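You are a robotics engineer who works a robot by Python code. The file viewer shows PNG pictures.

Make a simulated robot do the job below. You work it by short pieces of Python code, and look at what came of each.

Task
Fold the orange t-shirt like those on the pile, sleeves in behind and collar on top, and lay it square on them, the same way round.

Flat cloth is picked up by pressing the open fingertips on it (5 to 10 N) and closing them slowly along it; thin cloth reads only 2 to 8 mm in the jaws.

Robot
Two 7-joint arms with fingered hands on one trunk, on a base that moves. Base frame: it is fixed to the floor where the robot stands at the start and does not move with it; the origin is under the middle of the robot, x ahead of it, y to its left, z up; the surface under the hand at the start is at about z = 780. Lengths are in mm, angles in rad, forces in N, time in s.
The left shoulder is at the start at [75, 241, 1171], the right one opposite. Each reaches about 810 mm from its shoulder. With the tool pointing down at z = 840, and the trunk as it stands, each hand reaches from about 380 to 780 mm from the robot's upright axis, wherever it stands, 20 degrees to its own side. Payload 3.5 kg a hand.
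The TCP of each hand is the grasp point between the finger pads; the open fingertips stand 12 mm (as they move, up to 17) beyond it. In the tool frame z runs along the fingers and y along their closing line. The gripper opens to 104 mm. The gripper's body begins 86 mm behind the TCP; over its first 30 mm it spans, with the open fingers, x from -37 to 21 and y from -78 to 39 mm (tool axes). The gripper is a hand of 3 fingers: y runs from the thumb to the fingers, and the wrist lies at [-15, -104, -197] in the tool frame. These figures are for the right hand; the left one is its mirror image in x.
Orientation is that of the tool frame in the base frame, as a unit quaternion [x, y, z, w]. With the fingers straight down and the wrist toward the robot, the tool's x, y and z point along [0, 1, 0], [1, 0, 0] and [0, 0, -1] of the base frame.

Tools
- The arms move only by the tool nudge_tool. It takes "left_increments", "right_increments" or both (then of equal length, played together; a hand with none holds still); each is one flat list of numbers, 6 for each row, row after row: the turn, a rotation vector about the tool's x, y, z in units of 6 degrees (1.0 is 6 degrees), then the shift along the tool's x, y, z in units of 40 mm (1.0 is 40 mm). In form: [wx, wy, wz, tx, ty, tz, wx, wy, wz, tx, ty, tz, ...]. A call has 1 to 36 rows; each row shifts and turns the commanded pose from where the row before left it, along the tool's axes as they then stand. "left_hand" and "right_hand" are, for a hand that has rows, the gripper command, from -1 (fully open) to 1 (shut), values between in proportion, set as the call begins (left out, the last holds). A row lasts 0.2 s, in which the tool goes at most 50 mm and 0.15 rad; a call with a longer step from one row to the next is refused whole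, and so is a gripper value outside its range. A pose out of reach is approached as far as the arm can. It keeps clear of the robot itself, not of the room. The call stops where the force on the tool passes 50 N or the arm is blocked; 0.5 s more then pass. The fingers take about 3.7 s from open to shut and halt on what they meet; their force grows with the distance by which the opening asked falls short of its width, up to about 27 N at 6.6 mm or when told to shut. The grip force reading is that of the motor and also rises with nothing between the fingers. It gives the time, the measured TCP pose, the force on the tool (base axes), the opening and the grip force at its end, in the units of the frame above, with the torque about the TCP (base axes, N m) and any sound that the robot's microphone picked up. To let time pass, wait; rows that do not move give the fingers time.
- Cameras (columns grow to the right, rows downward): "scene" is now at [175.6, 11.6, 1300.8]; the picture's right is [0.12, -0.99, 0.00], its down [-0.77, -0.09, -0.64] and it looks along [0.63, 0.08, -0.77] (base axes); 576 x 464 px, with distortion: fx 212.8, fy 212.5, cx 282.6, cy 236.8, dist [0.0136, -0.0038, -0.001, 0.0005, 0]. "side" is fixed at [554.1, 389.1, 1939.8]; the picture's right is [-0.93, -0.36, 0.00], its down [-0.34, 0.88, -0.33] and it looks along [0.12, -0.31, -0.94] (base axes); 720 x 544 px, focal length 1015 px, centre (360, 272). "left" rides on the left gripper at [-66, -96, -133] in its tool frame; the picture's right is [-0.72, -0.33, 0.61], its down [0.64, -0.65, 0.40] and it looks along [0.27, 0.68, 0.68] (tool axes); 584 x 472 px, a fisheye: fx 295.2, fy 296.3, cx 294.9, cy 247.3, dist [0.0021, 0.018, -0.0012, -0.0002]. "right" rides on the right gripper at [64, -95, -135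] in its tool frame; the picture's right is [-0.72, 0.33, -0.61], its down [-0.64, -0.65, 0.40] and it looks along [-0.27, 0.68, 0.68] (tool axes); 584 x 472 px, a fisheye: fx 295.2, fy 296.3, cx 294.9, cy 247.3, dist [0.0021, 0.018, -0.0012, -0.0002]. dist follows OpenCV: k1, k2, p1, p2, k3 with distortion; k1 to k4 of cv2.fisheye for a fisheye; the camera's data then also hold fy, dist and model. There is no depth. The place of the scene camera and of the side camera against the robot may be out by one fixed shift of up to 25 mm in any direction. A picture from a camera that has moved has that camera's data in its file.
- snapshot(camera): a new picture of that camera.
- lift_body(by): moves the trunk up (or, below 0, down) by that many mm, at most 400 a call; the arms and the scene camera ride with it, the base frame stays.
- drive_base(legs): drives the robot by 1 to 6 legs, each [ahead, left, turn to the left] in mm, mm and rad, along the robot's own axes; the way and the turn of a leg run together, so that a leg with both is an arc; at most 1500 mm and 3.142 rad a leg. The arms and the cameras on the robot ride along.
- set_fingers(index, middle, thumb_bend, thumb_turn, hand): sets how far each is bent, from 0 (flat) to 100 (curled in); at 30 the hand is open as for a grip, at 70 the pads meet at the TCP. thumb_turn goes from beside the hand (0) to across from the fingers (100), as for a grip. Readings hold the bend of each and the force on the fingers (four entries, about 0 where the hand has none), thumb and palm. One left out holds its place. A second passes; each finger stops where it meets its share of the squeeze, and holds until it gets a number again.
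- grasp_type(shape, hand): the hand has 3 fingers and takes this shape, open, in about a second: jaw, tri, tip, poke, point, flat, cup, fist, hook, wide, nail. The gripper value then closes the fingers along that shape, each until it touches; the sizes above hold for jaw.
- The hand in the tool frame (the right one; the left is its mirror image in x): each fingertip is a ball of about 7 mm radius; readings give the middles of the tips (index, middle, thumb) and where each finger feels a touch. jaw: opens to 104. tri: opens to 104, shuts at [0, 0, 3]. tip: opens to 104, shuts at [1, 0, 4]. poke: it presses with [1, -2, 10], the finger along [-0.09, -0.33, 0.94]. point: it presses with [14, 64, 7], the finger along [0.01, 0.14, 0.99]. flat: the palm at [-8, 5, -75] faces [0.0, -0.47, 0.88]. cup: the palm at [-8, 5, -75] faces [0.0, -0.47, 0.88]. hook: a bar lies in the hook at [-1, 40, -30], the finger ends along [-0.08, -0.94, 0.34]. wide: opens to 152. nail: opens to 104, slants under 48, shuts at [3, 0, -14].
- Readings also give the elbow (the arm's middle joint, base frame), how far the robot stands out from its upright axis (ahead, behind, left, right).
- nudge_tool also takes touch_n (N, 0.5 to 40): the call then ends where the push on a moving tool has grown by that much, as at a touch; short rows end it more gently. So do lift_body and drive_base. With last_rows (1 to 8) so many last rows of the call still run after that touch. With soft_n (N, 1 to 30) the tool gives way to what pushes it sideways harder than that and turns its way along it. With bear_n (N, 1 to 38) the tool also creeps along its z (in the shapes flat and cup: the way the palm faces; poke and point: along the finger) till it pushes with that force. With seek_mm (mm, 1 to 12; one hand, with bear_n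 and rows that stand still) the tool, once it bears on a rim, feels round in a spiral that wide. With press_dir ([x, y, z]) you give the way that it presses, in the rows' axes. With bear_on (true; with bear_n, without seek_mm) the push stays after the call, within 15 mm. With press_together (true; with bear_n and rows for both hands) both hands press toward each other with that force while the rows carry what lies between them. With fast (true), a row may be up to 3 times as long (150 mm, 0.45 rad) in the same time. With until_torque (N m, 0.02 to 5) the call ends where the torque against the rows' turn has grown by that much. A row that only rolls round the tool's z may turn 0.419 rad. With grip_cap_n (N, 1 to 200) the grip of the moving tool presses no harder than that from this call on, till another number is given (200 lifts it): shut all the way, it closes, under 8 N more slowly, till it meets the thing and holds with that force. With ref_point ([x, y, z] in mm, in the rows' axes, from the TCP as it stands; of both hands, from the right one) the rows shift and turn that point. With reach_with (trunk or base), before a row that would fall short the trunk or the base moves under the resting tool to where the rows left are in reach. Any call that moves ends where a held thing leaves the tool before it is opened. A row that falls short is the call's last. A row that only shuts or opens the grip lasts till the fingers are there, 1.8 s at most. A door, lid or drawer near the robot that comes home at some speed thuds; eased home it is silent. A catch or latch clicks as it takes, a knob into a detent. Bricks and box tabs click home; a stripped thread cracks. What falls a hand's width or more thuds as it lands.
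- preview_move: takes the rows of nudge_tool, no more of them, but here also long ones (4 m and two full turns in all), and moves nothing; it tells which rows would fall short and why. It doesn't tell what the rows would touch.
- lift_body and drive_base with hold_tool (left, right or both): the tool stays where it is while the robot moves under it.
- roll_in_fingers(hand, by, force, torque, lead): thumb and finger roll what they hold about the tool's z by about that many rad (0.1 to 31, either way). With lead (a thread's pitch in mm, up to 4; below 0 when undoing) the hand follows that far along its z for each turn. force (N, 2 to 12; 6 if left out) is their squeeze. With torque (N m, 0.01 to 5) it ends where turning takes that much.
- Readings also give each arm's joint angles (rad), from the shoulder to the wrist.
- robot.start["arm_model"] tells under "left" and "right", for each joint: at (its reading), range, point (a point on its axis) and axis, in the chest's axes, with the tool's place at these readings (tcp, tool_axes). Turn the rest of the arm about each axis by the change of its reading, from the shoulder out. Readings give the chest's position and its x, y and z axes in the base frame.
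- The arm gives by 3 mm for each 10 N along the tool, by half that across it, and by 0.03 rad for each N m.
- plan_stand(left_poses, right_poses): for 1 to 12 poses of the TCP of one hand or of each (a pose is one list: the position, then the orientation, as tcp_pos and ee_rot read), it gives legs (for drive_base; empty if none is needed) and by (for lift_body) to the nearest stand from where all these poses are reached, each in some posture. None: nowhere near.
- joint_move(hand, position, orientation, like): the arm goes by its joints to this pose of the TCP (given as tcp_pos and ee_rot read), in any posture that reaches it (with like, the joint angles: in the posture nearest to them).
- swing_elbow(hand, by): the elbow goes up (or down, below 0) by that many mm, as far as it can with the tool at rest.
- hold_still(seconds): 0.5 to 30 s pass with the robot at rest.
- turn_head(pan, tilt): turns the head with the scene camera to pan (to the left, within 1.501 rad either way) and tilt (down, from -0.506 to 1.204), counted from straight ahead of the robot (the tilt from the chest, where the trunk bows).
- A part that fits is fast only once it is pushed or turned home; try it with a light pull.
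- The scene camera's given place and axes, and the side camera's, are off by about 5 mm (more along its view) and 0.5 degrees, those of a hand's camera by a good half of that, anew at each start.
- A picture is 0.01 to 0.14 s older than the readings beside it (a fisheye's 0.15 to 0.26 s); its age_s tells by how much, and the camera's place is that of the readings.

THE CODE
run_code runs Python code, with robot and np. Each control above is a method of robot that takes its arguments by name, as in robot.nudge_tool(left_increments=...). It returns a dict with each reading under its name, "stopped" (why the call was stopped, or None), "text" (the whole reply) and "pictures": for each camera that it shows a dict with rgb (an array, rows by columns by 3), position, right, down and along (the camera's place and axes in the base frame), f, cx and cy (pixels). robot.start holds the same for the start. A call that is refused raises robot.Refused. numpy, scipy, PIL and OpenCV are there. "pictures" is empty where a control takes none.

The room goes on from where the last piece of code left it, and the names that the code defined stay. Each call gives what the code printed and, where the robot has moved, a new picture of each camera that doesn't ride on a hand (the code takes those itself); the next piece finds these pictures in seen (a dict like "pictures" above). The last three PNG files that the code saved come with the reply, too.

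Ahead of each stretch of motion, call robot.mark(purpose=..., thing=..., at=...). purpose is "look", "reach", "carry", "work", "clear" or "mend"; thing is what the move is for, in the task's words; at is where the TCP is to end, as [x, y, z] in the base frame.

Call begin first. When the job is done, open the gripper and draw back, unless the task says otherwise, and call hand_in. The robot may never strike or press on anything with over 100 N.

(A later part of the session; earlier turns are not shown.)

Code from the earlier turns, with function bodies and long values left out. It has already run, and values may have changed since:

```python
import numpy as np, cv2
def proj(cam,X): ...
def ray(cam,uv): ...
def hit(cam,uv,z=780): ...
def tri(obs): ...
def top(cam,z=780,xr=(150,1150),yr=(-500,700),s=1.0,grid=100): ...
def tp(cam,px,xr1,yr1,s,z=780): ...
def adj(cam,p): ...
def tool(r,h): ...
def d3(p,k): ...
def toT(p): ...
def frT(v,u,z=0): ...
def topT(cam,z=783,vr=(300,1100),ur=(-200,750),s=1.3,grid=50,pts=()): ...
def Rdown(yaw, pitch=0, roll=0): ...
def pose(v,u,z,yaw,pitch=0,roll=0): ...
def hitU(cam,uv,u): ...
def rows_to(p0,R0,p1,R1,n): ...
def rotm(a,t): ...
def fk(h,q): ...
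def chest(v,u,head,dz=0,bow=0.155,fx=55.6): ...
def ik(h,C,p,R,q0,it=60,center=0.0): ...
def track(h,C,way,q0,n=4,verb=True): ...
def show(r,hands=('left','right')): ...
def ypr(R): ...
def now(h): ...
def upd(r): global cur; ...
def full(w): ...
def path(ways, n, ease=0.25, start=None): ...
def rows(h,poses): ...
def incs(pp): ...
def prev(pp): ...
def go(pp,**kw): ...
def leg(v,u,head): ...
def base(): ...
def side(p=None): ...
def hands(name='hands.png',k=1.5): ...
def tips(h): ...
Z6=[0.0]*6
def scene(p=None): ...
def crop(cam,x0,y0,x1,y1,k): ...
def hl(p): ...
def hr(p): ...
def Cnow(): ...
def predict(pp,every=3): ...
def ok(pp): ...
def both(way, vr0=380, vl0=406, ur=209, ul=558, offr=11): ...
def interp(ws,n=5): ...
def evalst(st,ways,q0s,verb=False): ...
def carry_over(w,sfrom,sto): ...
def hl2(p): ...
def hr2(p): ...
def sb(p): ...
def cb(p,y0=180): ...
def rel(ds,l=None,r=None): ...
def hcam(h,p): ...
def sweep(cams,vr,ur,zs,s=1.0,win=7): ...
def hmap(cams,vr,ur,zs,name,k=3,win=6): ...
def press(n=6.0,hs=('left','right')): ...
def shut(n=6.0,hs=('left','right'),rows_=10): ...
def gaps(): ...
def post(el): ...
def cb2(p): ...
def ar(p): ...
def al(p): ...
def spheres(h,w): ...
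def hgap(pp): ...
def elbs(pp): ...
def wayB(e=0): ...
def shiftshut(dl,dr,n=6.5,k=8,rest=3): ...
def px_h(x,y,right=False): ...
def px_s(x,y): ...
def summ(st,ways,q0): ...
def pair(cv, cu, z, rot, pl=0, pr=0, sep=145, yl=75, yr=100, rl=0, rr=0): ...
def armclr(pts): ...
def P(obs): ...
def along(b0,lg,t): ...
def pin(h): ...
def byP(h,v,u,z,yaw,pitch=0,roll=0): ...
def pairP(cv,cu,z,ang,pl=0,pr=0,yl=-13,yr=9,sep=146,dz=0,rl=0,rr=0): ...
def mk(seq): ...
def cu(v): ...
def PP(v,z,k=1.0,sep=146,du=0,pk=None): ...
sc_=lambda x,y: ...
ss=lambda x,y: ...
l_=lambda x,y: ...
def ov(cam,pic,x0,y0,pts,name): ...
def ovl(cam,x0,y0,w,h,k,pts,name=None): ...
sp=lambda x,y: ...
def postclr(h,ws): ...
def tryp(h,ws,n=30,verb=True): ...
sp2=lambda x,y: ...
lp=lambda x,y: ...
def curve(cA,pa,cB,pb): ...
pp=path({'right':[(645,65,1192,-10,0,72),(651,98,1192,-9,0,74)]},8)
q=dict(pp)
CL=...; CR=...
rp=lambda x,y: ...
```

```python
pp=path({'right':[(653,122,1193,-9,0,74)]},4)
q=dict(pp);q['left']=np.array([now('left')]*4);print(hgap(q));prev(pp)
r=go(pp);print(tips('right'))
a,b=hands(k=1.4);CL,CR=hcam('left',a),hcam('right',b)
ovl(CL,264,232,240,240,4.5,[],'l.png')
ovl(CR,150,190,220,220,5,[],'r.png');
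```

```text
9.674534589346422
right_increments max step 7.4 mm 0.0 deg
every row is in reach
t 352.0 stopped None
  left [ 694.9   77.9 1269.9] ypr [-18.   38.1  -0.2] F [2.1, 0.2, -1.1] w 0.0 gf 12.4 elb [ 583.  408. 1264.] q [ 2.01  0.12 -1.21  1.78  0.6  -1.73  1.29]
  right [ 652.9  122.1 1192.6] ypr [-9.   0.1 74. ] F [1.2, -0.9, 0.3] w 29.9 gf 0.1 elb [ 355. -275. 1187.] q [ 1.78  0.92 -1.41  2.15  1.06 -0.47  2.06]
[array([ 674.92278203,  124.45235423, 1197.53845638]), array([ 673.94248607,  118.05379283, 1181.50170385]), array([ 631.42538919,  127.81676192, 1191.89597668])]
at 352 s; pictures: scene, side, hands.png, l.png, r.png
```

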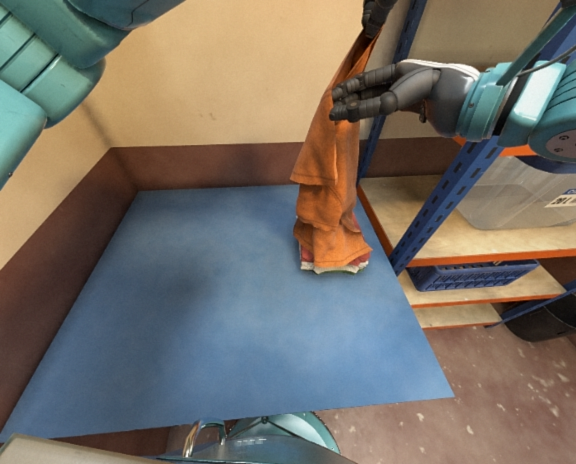

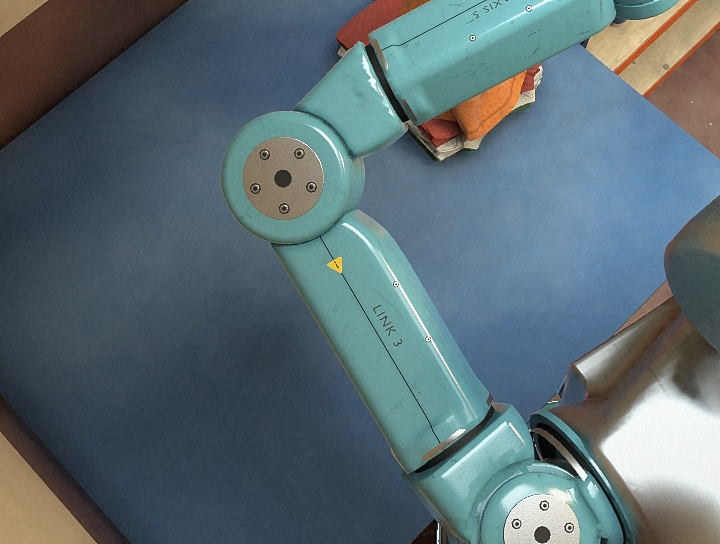

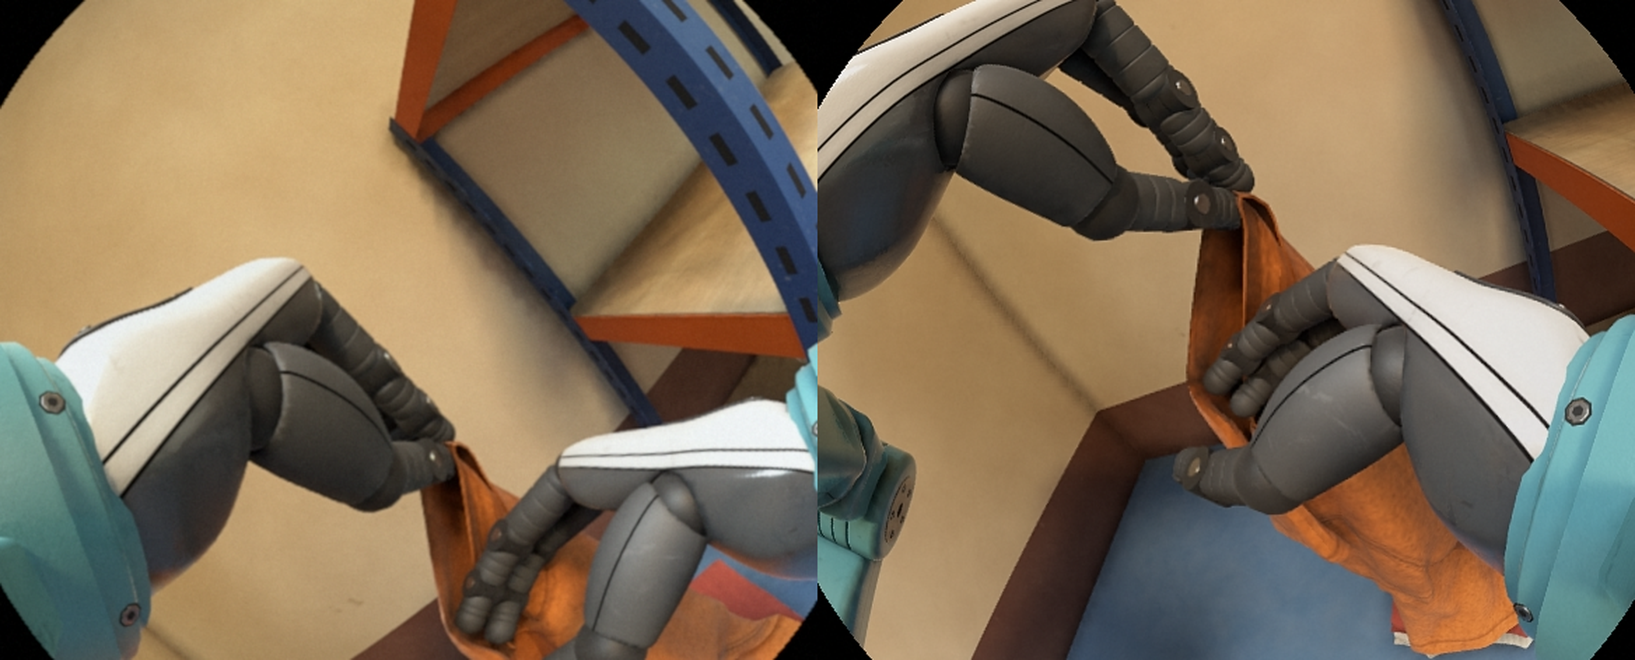

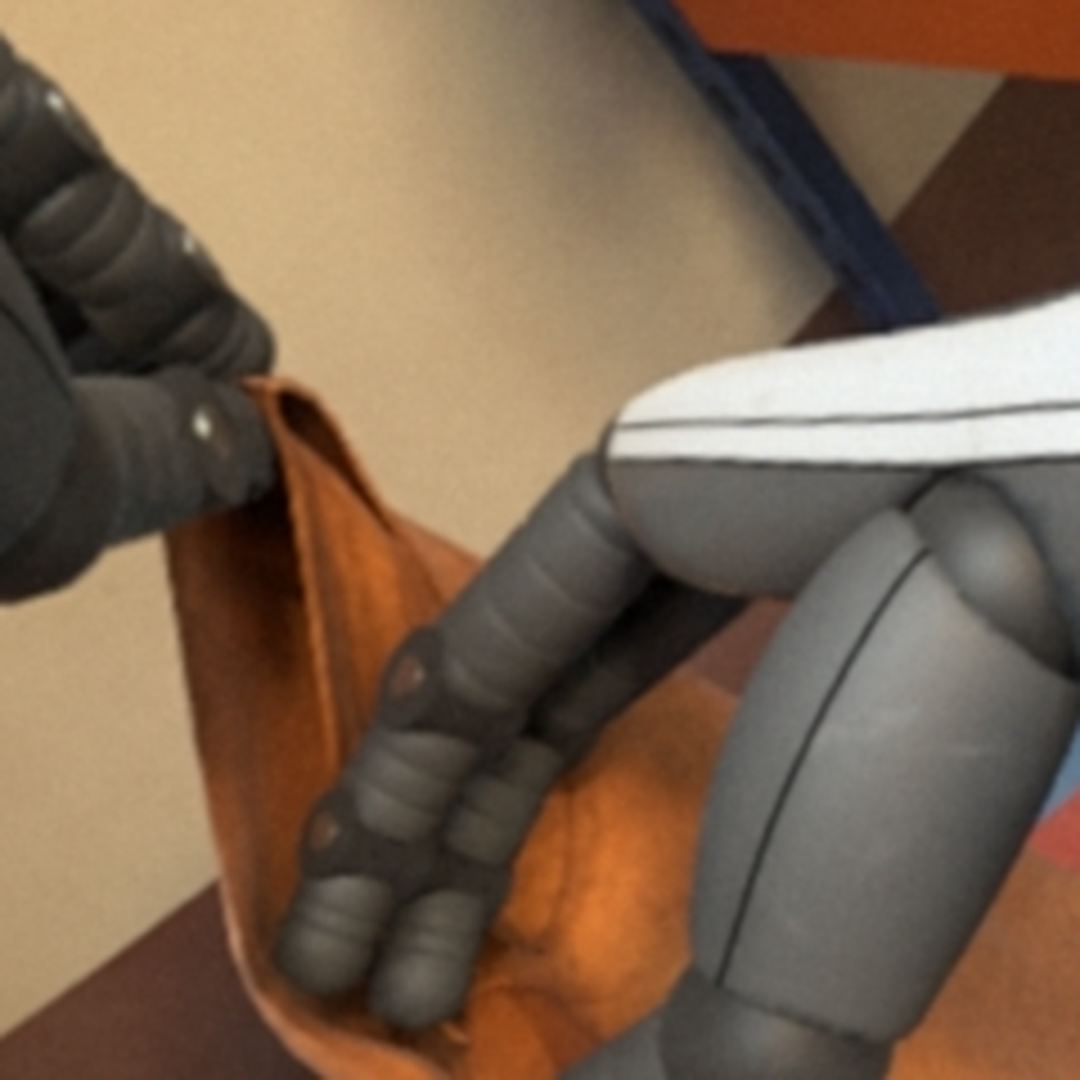

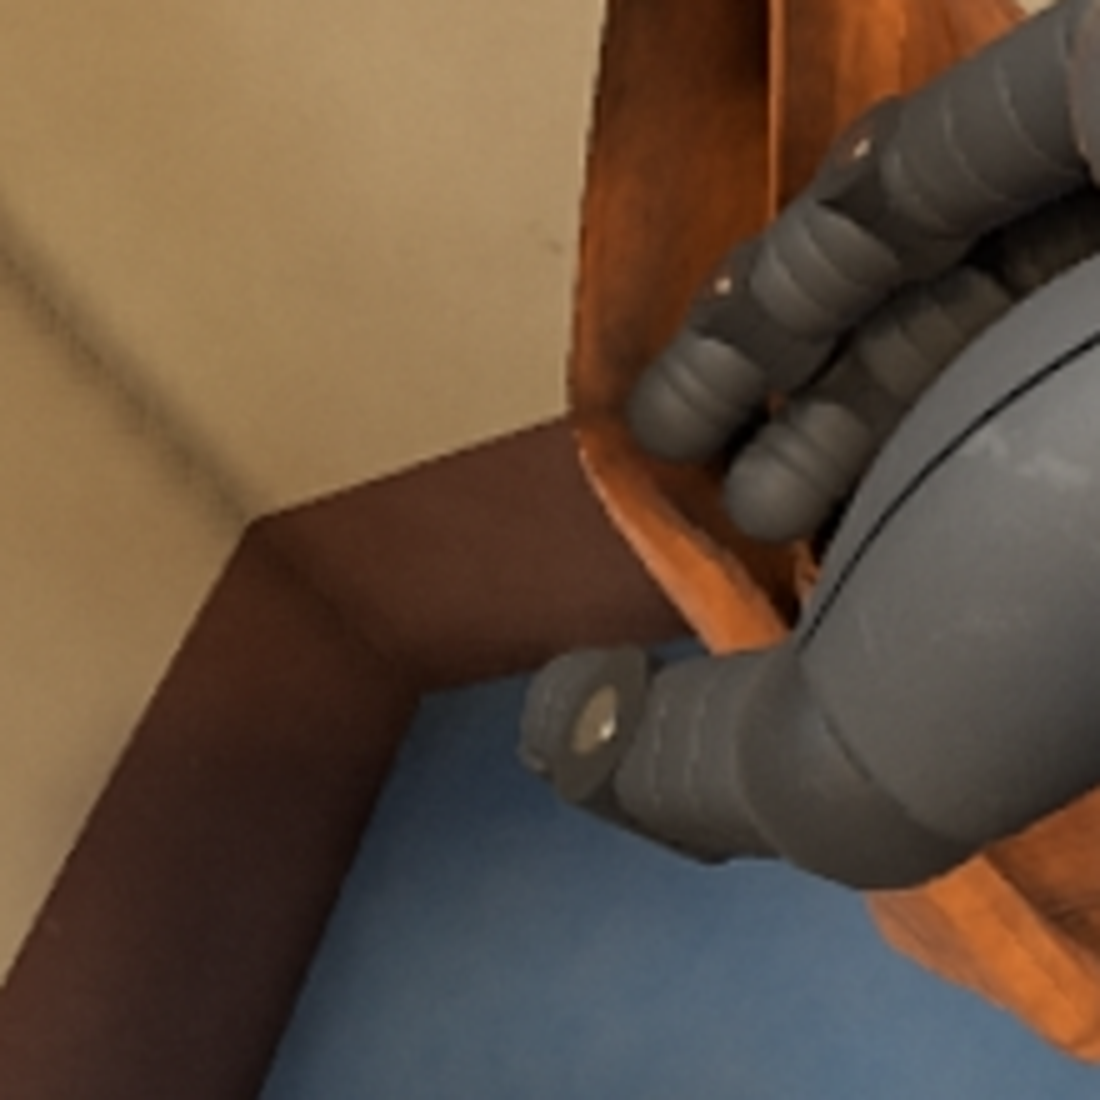

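```python
lp=lambda x,y:(264+x/4.5-.5,232+y/4.5-.5)
print('edge');curve(CL,[lp(*p) for p in [(185,690),(215,860),(238,960),(270,1010),(330,1040),(420,1068)]],CR,[rp(*p) for p in [(605,10),(580,250),(572,410),(590,460),(650,505),(710,555),(790,640),(830,700)]])
def byF(h,pt,yaw,pitch,roll,off):
    R=Rdown(yaw,pitch,roll);return np.r_[toT(frT(*pt)-R@np.array(off,float)),yaw,pitch,roll]
for yl in (-18,-30,-40):
  for yw,rl in ((-25,80),(-25,90),(-35,85),(-35,95)):
    w0=byF('right',(682,119,1190),yw,0,rl,(-2.5,22,4));w1=byF('right',(682,119,1190),yw,0,rl,(-2.5,7,4))
    L=full((695,78,1270,yl,38,0))
    print(yl,yw,rl,w0.round(0),round(hgap({'left':[L,L],'right':[w0,w1]})),tryp('right',[w0,w1])[:3])
```

```text
edge
   [ 669.  105. 1244.] 0.1 9
   [ 661.  117. 1227.] 0.1 34
   [ 657.  124. 1216.] 0.1 54
   [ 654.  127. 1208.] 0.0 86
   [ 661.  128. 1192.] 0.0 122
   [ 656.  122. 1181.] 0.0 154
-18 -25 80 [ 661.  125. 1193.  -25.    0.   80.] -8 (0, [1.57, 0.83, -1.23, 2.27, 0.49, -0.83, 2.56], [377.0, -259.0, 1144.0])
-18 -25 90 [ 660.  125. 1192.  -25.    0.   90.] 20 (0, [1.33, 0.8, -1.1, 2.28, 0.25, -0.76, 2.68], [371.0, -253.0, 1095.0])
-18 -35 85 [ 662.  129. 1193.  -35.    0.   85.] 1 (0, [1.47, 0.73, -1.2, 2.35, 0.23, -1.11, 2.75], [396.0, -240.0, 1120.0])
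-18 -35 95 [ 662.  128. 1192.  -35.    0.   95.] 28 (0, [1.25, 0.69, -1.1, 2.35, -0.03, -1.04, 2.82], [388.0, -229.0, 1068.0])
-30 -25 80 [ 661.  125. 1193.  -25.    0.   80.] 18 (0, [1.57, 0.83, -1.23, 2.27, 0.49, -0.83, 2.56], [377.0, -259.0, 1144.0])
-30 -25 90 [ 660.  125. 1192.  -25.    0.   90.] 37 (0, [1.33, 0.8, -1.1, 2.28, 0.25, -0.76, 2.68], [371.0, -253.0, 1095.0])
-30 -35 85 [ 662.  129. 1193.  -35.    0.   85.] 11 (0, [1.47, 0.73, -1.2, 2.35, 0.23, -1.11, 2.75], [396.0, -240.0, 1120.0])
-30 -35 95 [ 662.  128. 1192.  -35.    0.   95.] 40 (0, [1.25, 0.69, -1.1, 2.35, -0.03, -1.04, 2.82], [388.0, -229.0, 1068.0])
-40 -25 80 [ 661.  125. 1193.  -25.    0.   80.] 27 (0, [1.57, 0.83, -1.23, 2.27, 0.49, -0.83, 2.56], [377.0, -259.0, 1144.0])
-40 -25 90 [ 660.  125. 1192.  -25.    0.   90.] 37 (0, [1.33, 0.8, -1.1, 2.28, 0.25, -0.76, 2.68], [371.0, -253.0, 1095.0])
-40 -35 85 [ 662.  129. 1193.  -35.    0.   85.] 34 (0, [1.47, 0.73, -1.2, 2.35, 0.23, -1.11, 2.75], [396.0, -240.0, 1120.0])
-40 -35 95 [ 662.  128. 1192.  -35.    0.   95.] 44 (0, [1.25, 0.69, -1.1, 2.35, -0.03, -1.04, 2.82], [388.0, -229.0, 1068.0])
at 352 s; pictures: none, as the robot has not moved
```

```python
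FT=(688,120,1190)
w0=byF('right',FT,-33,0,93,(-2.5,22,4))
pp=path({'right':[w0]},7)
q=dict(pp);q['left']=np.array([now('left')]*7);print(hgap(q));prev(pp)
if ok(pp):
    r=go(pp);print(tips('right'))
    a,b=hands(k=1.4);CL,CR=hcam('left',a),hcam('right',b)
    ovl(CL,264,232,240,240,4.5,[],'l.png')
    ovl(CR,150,190,220,220,5,[],'r.png');
```

```text
6.664046725898714
right_increments max step 2.7 mm 5.2 deg
every row is in reach
t 355.5 stopped None
  left [ 694.7   77.7 1269.9] ypr [-18.   38.2  -0.3] F [2.2, 0.4, -0.7] w 0.0 gf 12.2 elb [ 583.  408. 1265.] q [ 2.    0.12 -1.21  1.78  0.59 -1.73  1.29]
  right [ 667.8  128.3 1192.5] ypr [-33.1  -0.1  93. ] F [1.8, -0.1, 0.7] w 29.9 gf 0.0 elb [ 388. -218. 1048.] q [ 1.16  0.64 -0.99  2.36  0.06 -1.04  2.66]
[array([ 687.82282646,  119.845125  , 1198.95537321]), array([ 687.29485363,  119.11566489, 1181.68490325]), array([ 650.54833399,  142.34941001, 1192.68246578])]
at 356 s; pictures: scene, side, hands.png, l.png, r.png
```

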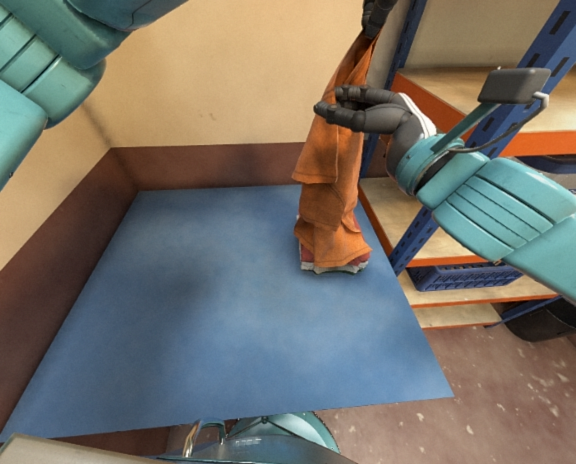

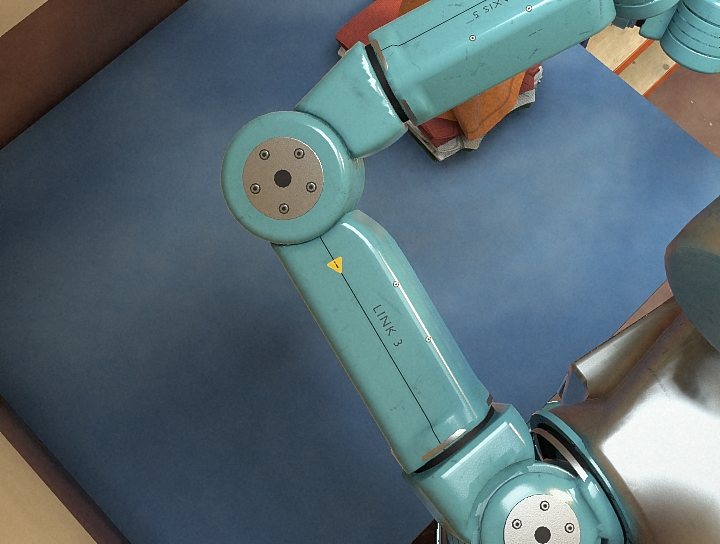

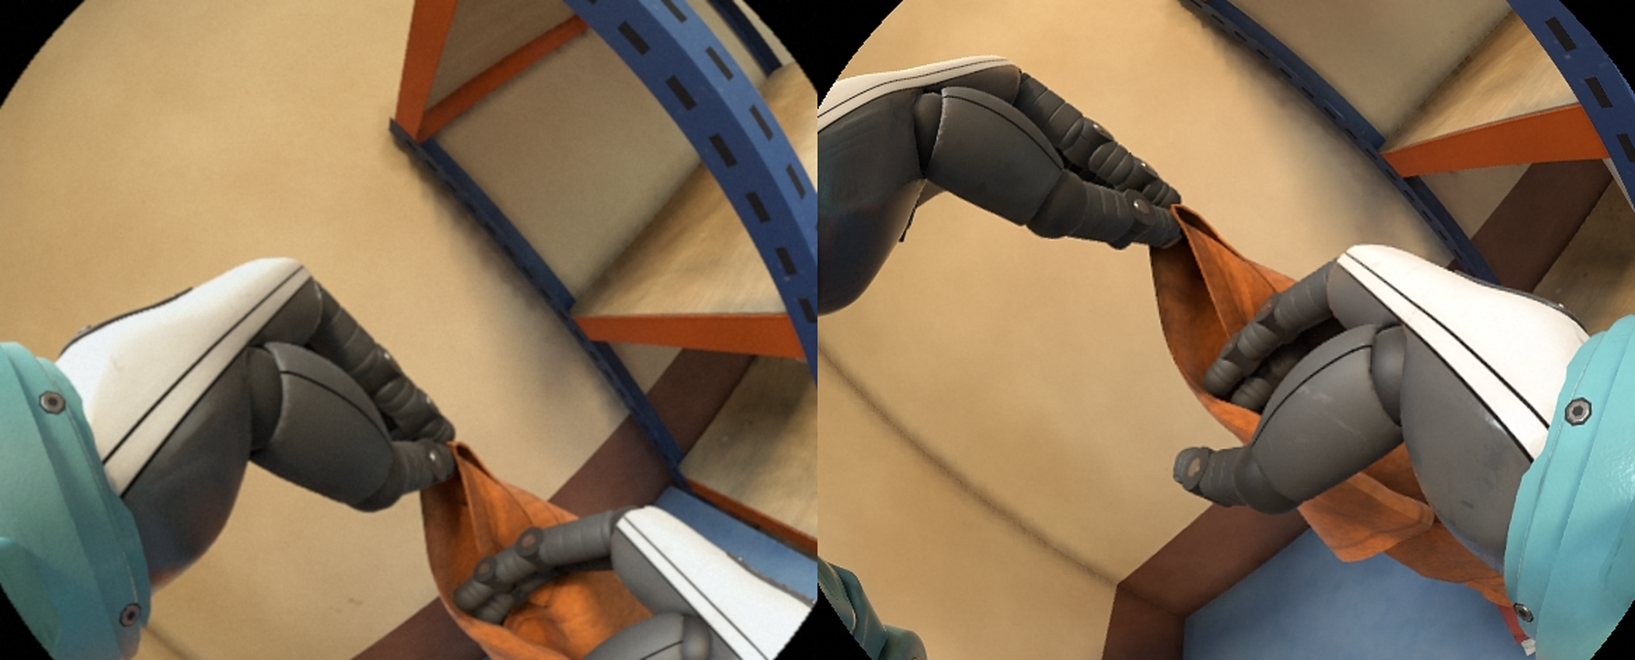

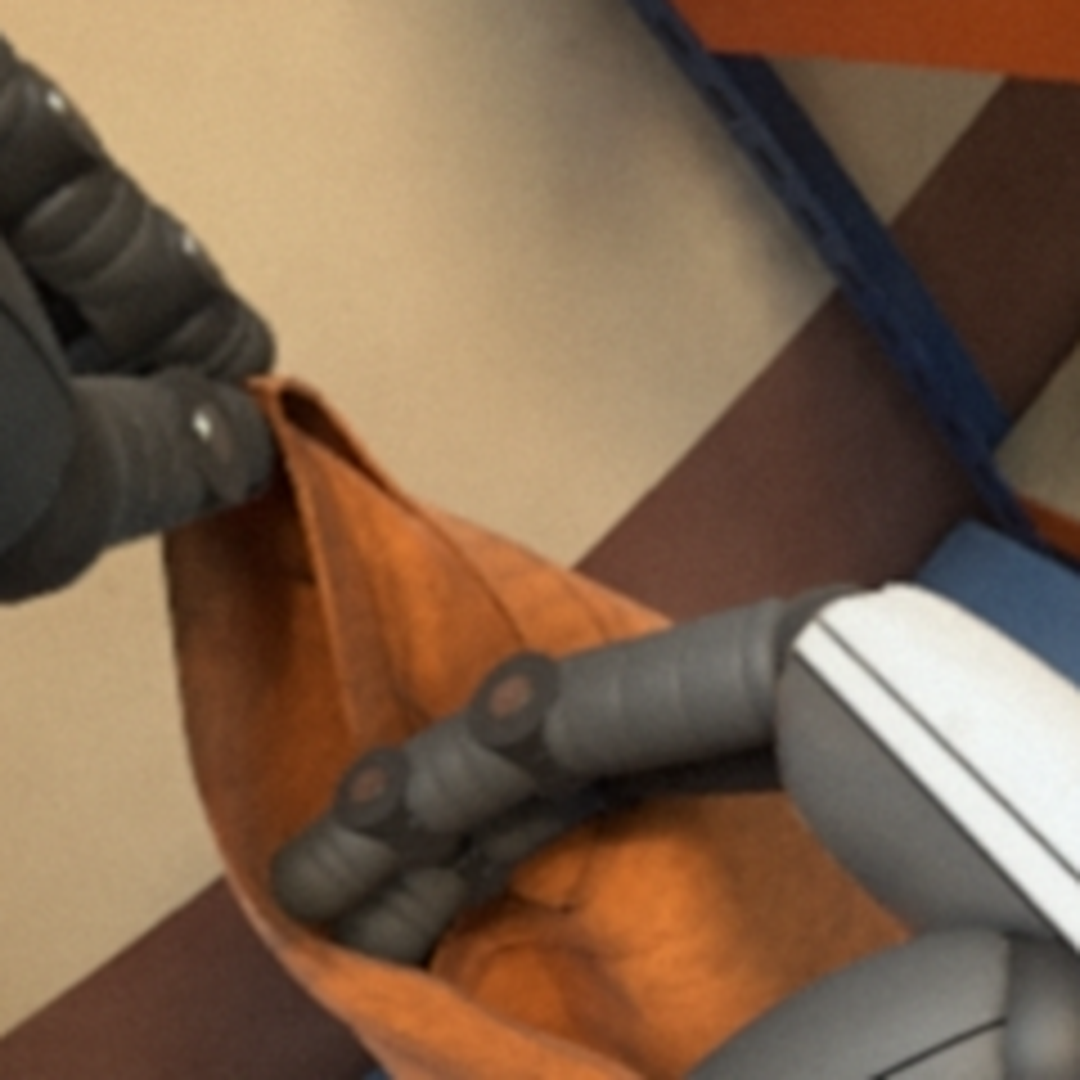

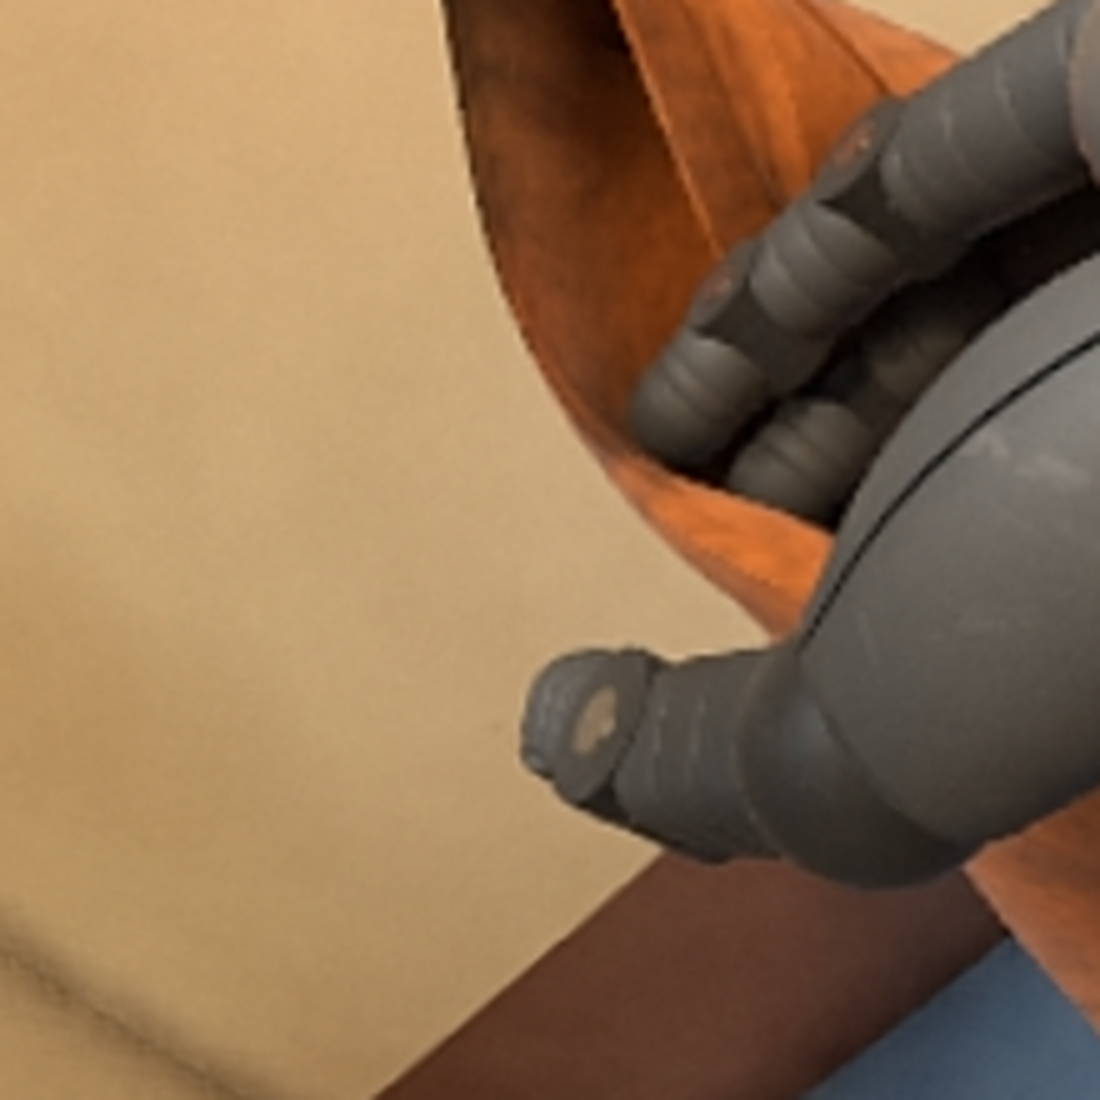

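```python
r=upd(robot.nudge_tool(right_increments=[0,0,0,0,3/40,0.4/40]*5+Z6*4,right_hand=1));show(r);gaps()
a,b=hands(k=1.4);CL,CR=hcam('left',a),hcam('right',b)
ovl(CL,264,232,240,240,4.5,[],'l.png')
ovl(CR,150,190,220,220,5,[],'r.png');
```

```text
t 358.4 stopped None
  left [ 694.9   77.9 1269.9] ypr [-18.   38.1  -0.2] F [1.9, 0.1, -0.5] w 0.0 gf 12.2 elb [ 583.  408. 1264.] q [ 2.01  0.12 -1.21  1.78  0.6  -1.73  1.29]
  right [ 681.5  121.9 1192.6] ypr [-32.9  -0.4  93.1] F [1.8, 0.2, 0.9] w 0.0 gf 26.7 elb [ 387. -213. 1037.] q [ 1.12  0.62 -0.92  2.31  0.1  -0.99  2.59]
  left [[-2.7, -1.5, 3.4], [11.6, 1.4, 4.3], [3.8, -11.4, 1.9]] gaps [-2.1  1.2]
  right [[5.9, 2.4, 3.4], [-13.1, 0.5, 4.2], [-1.3, -7.6, 4.5]] gaps [-1.6  0.3]
at 359 s; pictures: scene, side, hands.png, l.png, r.png
```

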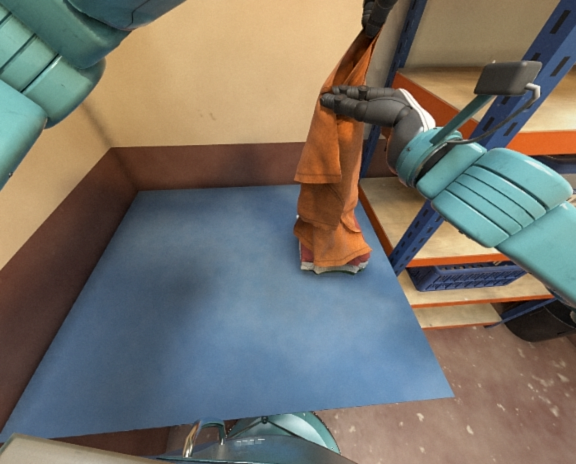

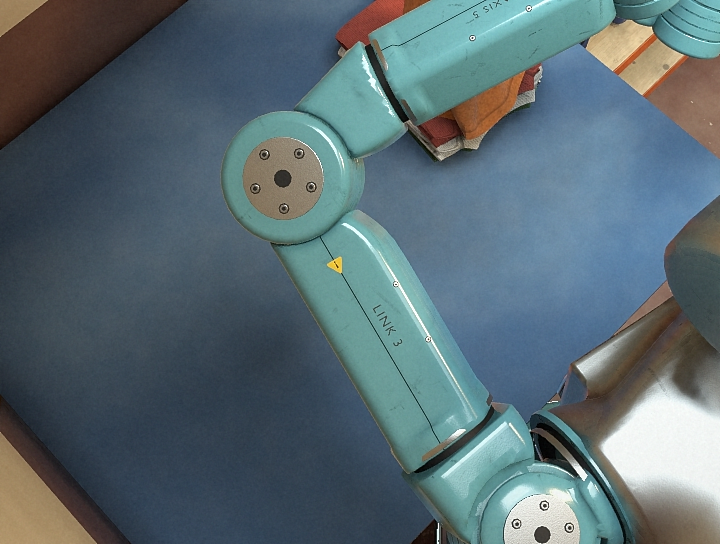

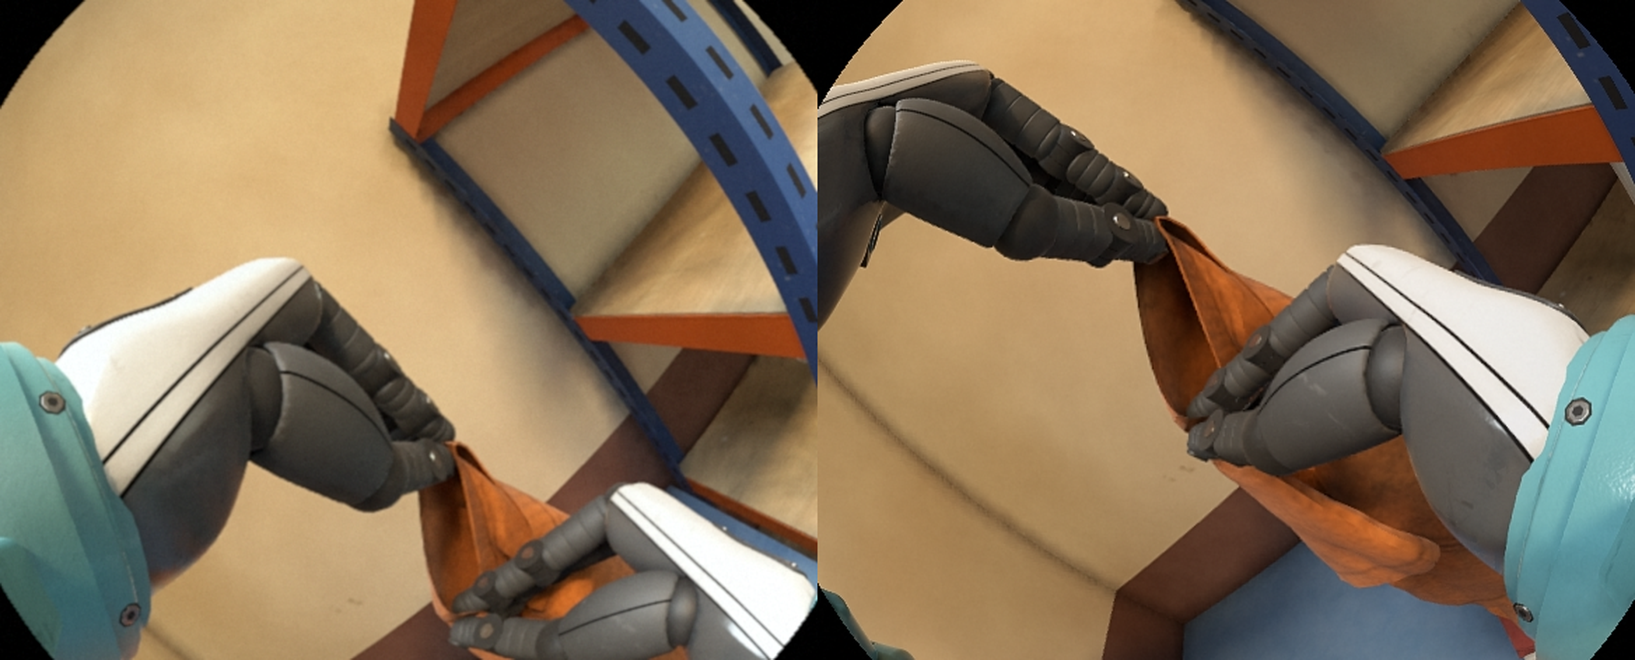

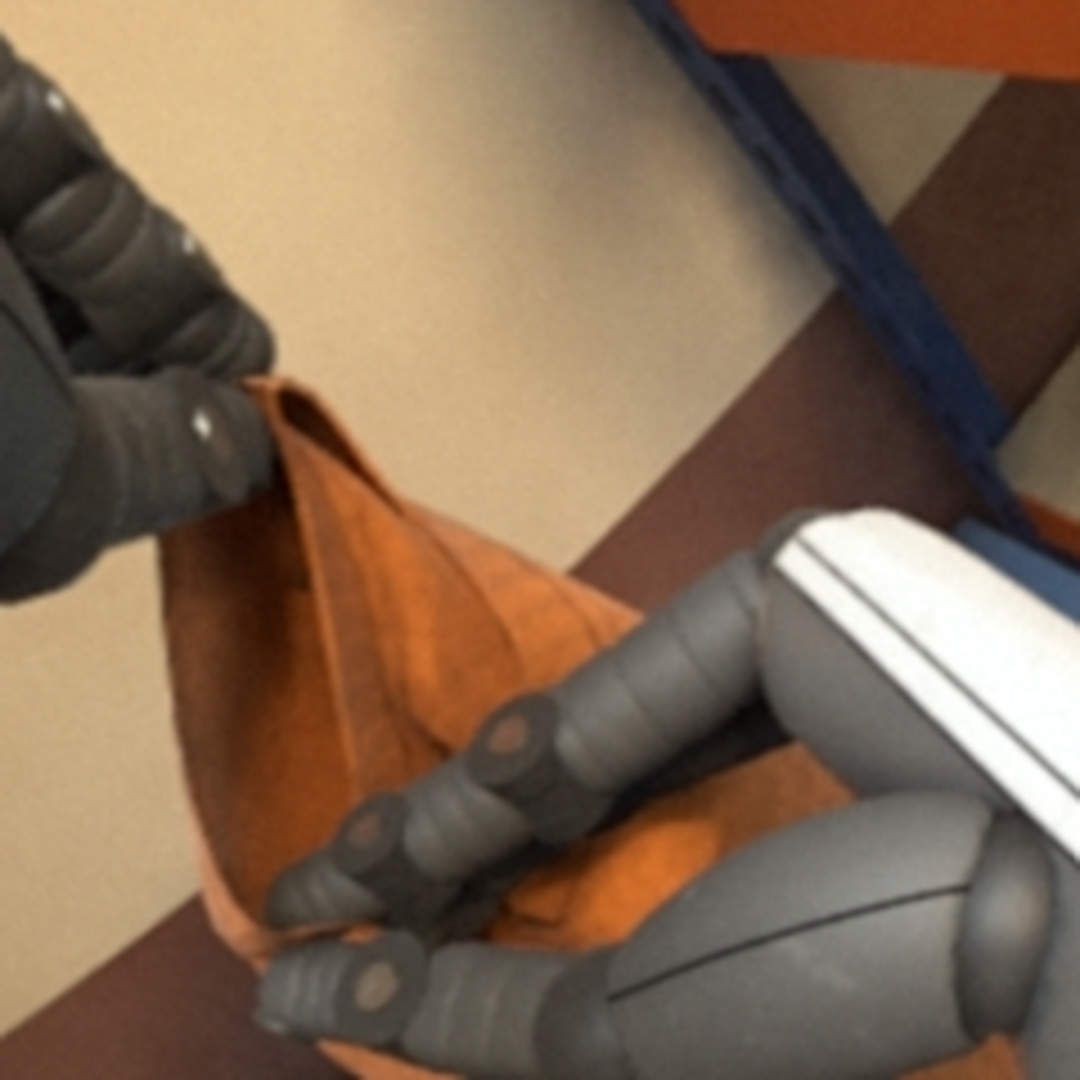

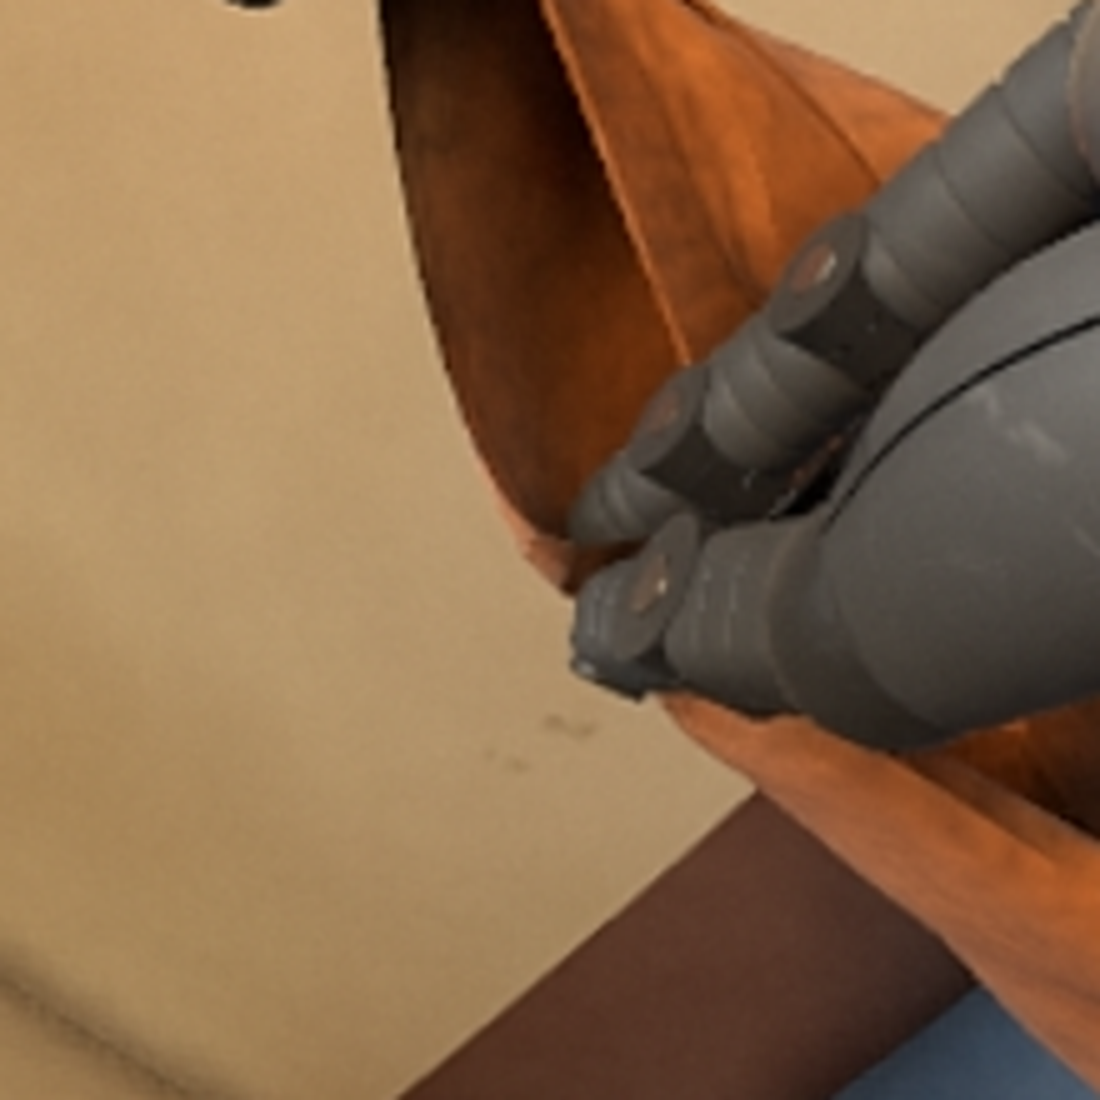

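```python
for L,R in [((712,85,1255,-25,36,0),(655,125,1200,-15,0,80)),((712,85,1255,-35,36,0),(655,125,1200,-10,0,75)),((715,90,1258,-40,30,0),(655,125,1203,-10,0,75))]:
    pp=path({'left':[L],'right':[R]},7);print(round(hgap(pp)),[round(hgap({h:pp[h][i:i+1] for h in pp})) for i in range(7)],ok(pp),round(np.linalg.norm(np.subtract(L[:3],R[:3]))));elbs(pp)
```

```text
14 [19, 15, 14, 15, 19, 23, 22] True 89
left ik err 0 max elbow u 436 post 549 min z 1246 end [ 592.  436. 1246.] [ 1.94  0.22 -1.18  1.8   0.64 -1.57  1.19]
right ik err 0 max elbow u -218 post 265 min z 1044 end [ 367. -263. 1122.] [ 1.44  0.84 -1.05  2.23  0.79 -0.68  2.22]
15 [19, 18, 22, 23, 19, 16, 15] True 89
left ik err 0 max elbow u 461 post 551 min z 1232 end [ 596.  461. 1232.] [ 1.89  0.3  -1.13  1.83  0.72 -1.39  1.06]
right ik err 0 max elbow u -219 post 265 min z 1046 end [ 367. -267. 1149.] [ 1.57  0.87 -1.14  2.15  1.06 -0.62  1.99]
19 [21, 24, 28, 25, 22, 20, 19] True 89
left ik err 0 max elbow u 464 post 552 min z 1235 end [ 595.  464. 1235.] [ 1.9   0.31 -1.07  1.74  0.9  -1.36  0.89]
right ik err 0 max elbow u -219 post 265 min z 1046 end [ 367. -266. 1150.] [ 1.57  0.86 -1.14  2.15  1.07 -0.62  1.98]
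at 359 s; pictures: scene, side
```

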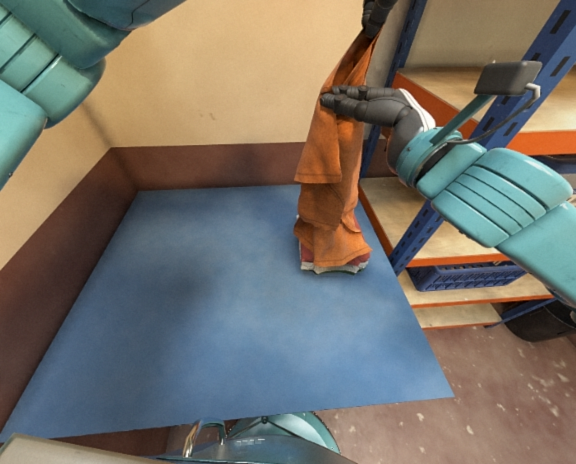

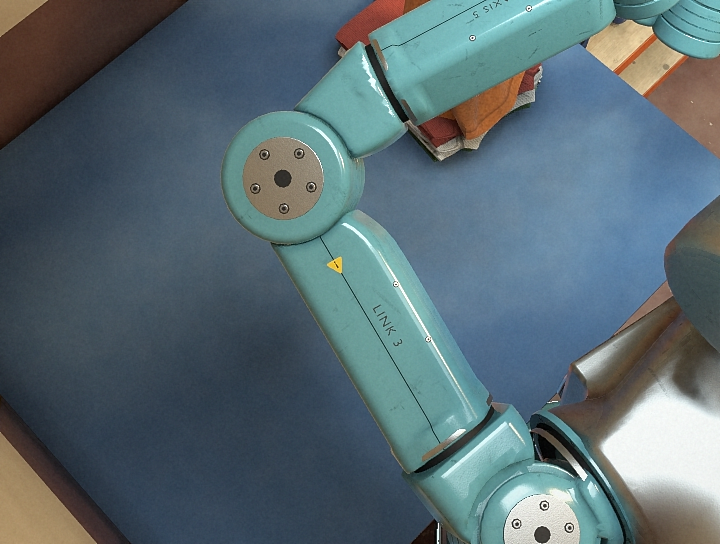

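```python
pp=path({'left':[(730,103,1247,-45,28,0)],'right':[(660,122,1203,-8,0,75)]},8);print(round(hgap(pp)),[round(hgap({h:pp[h][i:i+1] for h in pp})) for i in range(8)]);prev(pp);elbs(pp)
if ok(pp) and hgap(pp)>8:
    robot.mark(purpose='mend',thing='orange t-shirt',at=[float(x) for x in frT(660,122,1203)])
    r=go(pp);gaps()
    a,b=hands(k=1.4);CL,CR=hcam('left',a),hcam('right',b)
```

```text
21 [21, 26, 29, 27, 25, 25, 25, 26]
left_increments max step 7.4 mm 4.4 deg
right_increments max step 3.6 mm 4.7 deg
every row is in reach
left ik err 0 max elbow u 481 post 552 min z 1224 end [ 597.  481. 1224.] [ 1.86  0.37 -1.05  1.7   1.   -1.27  0.74]
right ik err 0 max elbow u -218 post 265 min z 1045 end [ 366. -268. 1157.] [ 1.61  0.87 -1.19  2.1   1.18 -0.56  1.88]
t 361.2 stopped None
  left [ 729.7  103.7 1247.4] ypr [-44.8  27.8  -0.2] F [-0.1, 1.0, -0.1] w 0.0 gf 17.8 elb [ 596.  482. 1225.] q [ 1.87  0.37 -1.06  1.7   1.01 -1.27  0.74]
  right [ 659.9  121.7 1203.2] ypr [-8.   0.3 74.8] F [2.9, -1.6, 0.5] w 0.0 gf 27.3 elb [ 366. -267. 1156.] q [ 1.61  0.87 -1.18  2.1   1.18 -0.56  1.87]
  left [[-2.7, -1.5, 3.4], [11.6, 1.4, 4.3], [3.8, -11.4, 1.9]] gaps [-2.1  1.2]
  right [[8.0, 3.0, 4.1], [-12.1, 0.1, 4.4], [1.0, -7.2, 4.2]] gaps [-1.6  1. ]
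at 362 s; pictures: scene, side, hands.png
```

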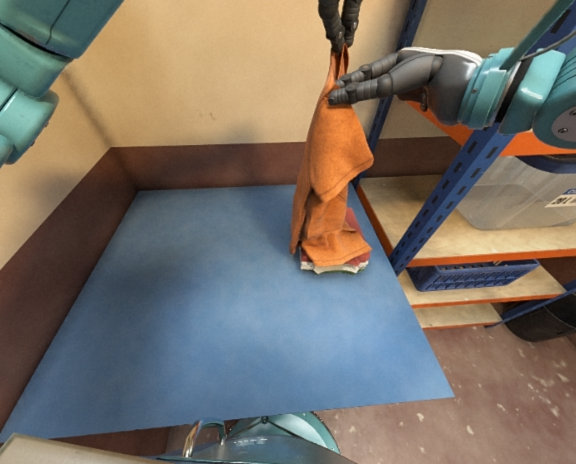

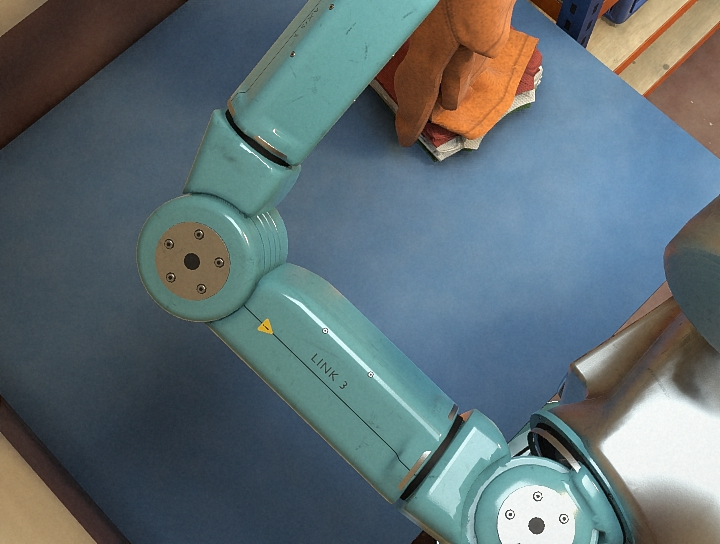

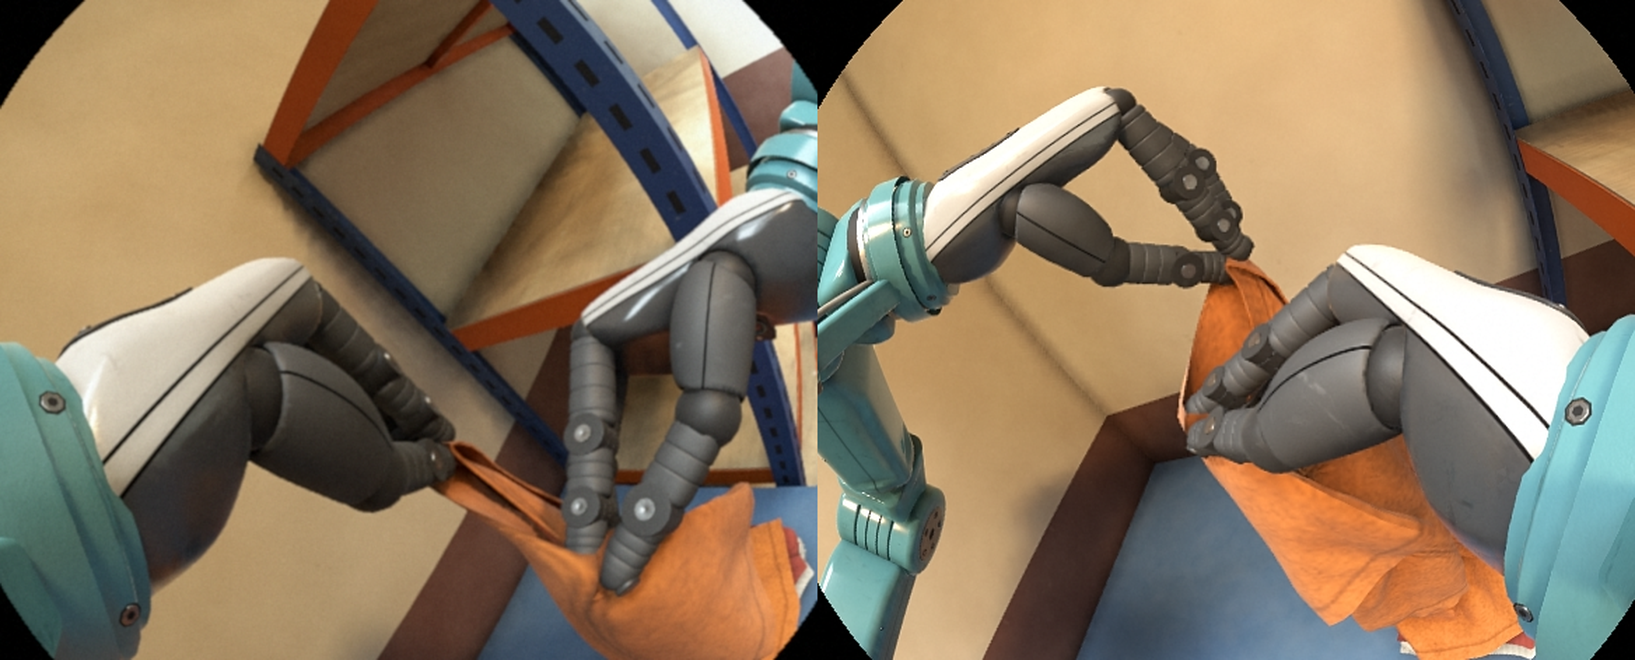

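```python
print(P([(side(seen['side']),(402,147)),(scene(seen['scene']),(291+1.5,255+1.5))]))
n0=now('left')
pp=path({'left':[(726,150,1250,-45,26,0),(700,250,1180,-40,24,-10),(660,285,980,-35,22,-25)]},18)
pp['left']=np.vstack([[n0]*3,pp['left']])
prev(pp);elbs(pp)
if ok(pp):
    robot.mark(purpose='mend',thing='orange t-shirt',at=[float(x) for x in frT(660,285,980)])
    r=go(pp,left_hand=0.3);gaps()
    a,b=hands(k=1.4);CL,CR=hcam('left',a),hcam('right',b)
```

```text
(array([688., 161., 810.]), array([0.1, 0.1]))
left_increments max step 29.2 mm 2.5 deg
every row is in reach
left ik err 0 max elbow u 706 post 619 min z 1094 end [ 455.  706. 1094.] [ 0.95  1.22 -0.97  2.29  0.96 -0.55  0.83]
t 366.4 stopped stopped in row 15 (left hand): the arm was blocked (forearm on something outside); the commanded pose is now the measured one
  left [ 689.5  262.6 1138.4] ypr [-38.8  23.5 -13.5] F [1.6, -0.2, 1.7] w 37.1 gf 0.1 elb [ 525.  656. 1140.] q [ 1.46  1.   -0.87  2.21  1.23 -1.07  0.77]
  right [ 659.7  120.8 1202.7] ypr [-7.9  0.2 74.8] F [0.8, -0.3, -0.5] w 0.0 gf 27.0 elb [ 366. -267. 1156.] q [ 1.61  0.87 -1.18  2.1   1.18 -0.56  1.87]
  left [[-5.7, 25.7, 4.5], [10.7, 24.9, 4.0], [-0.6, -26.1, 3.4]] gaps [38.1 38.2]
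  right [[7.0, 2.1, 4.1], [-12.1, 0.1, 4.4], [1.0, -7.2, 4.2]] gaps [-2.9  1. ]
at 367 s; pictures: scene, side, hands.png
```

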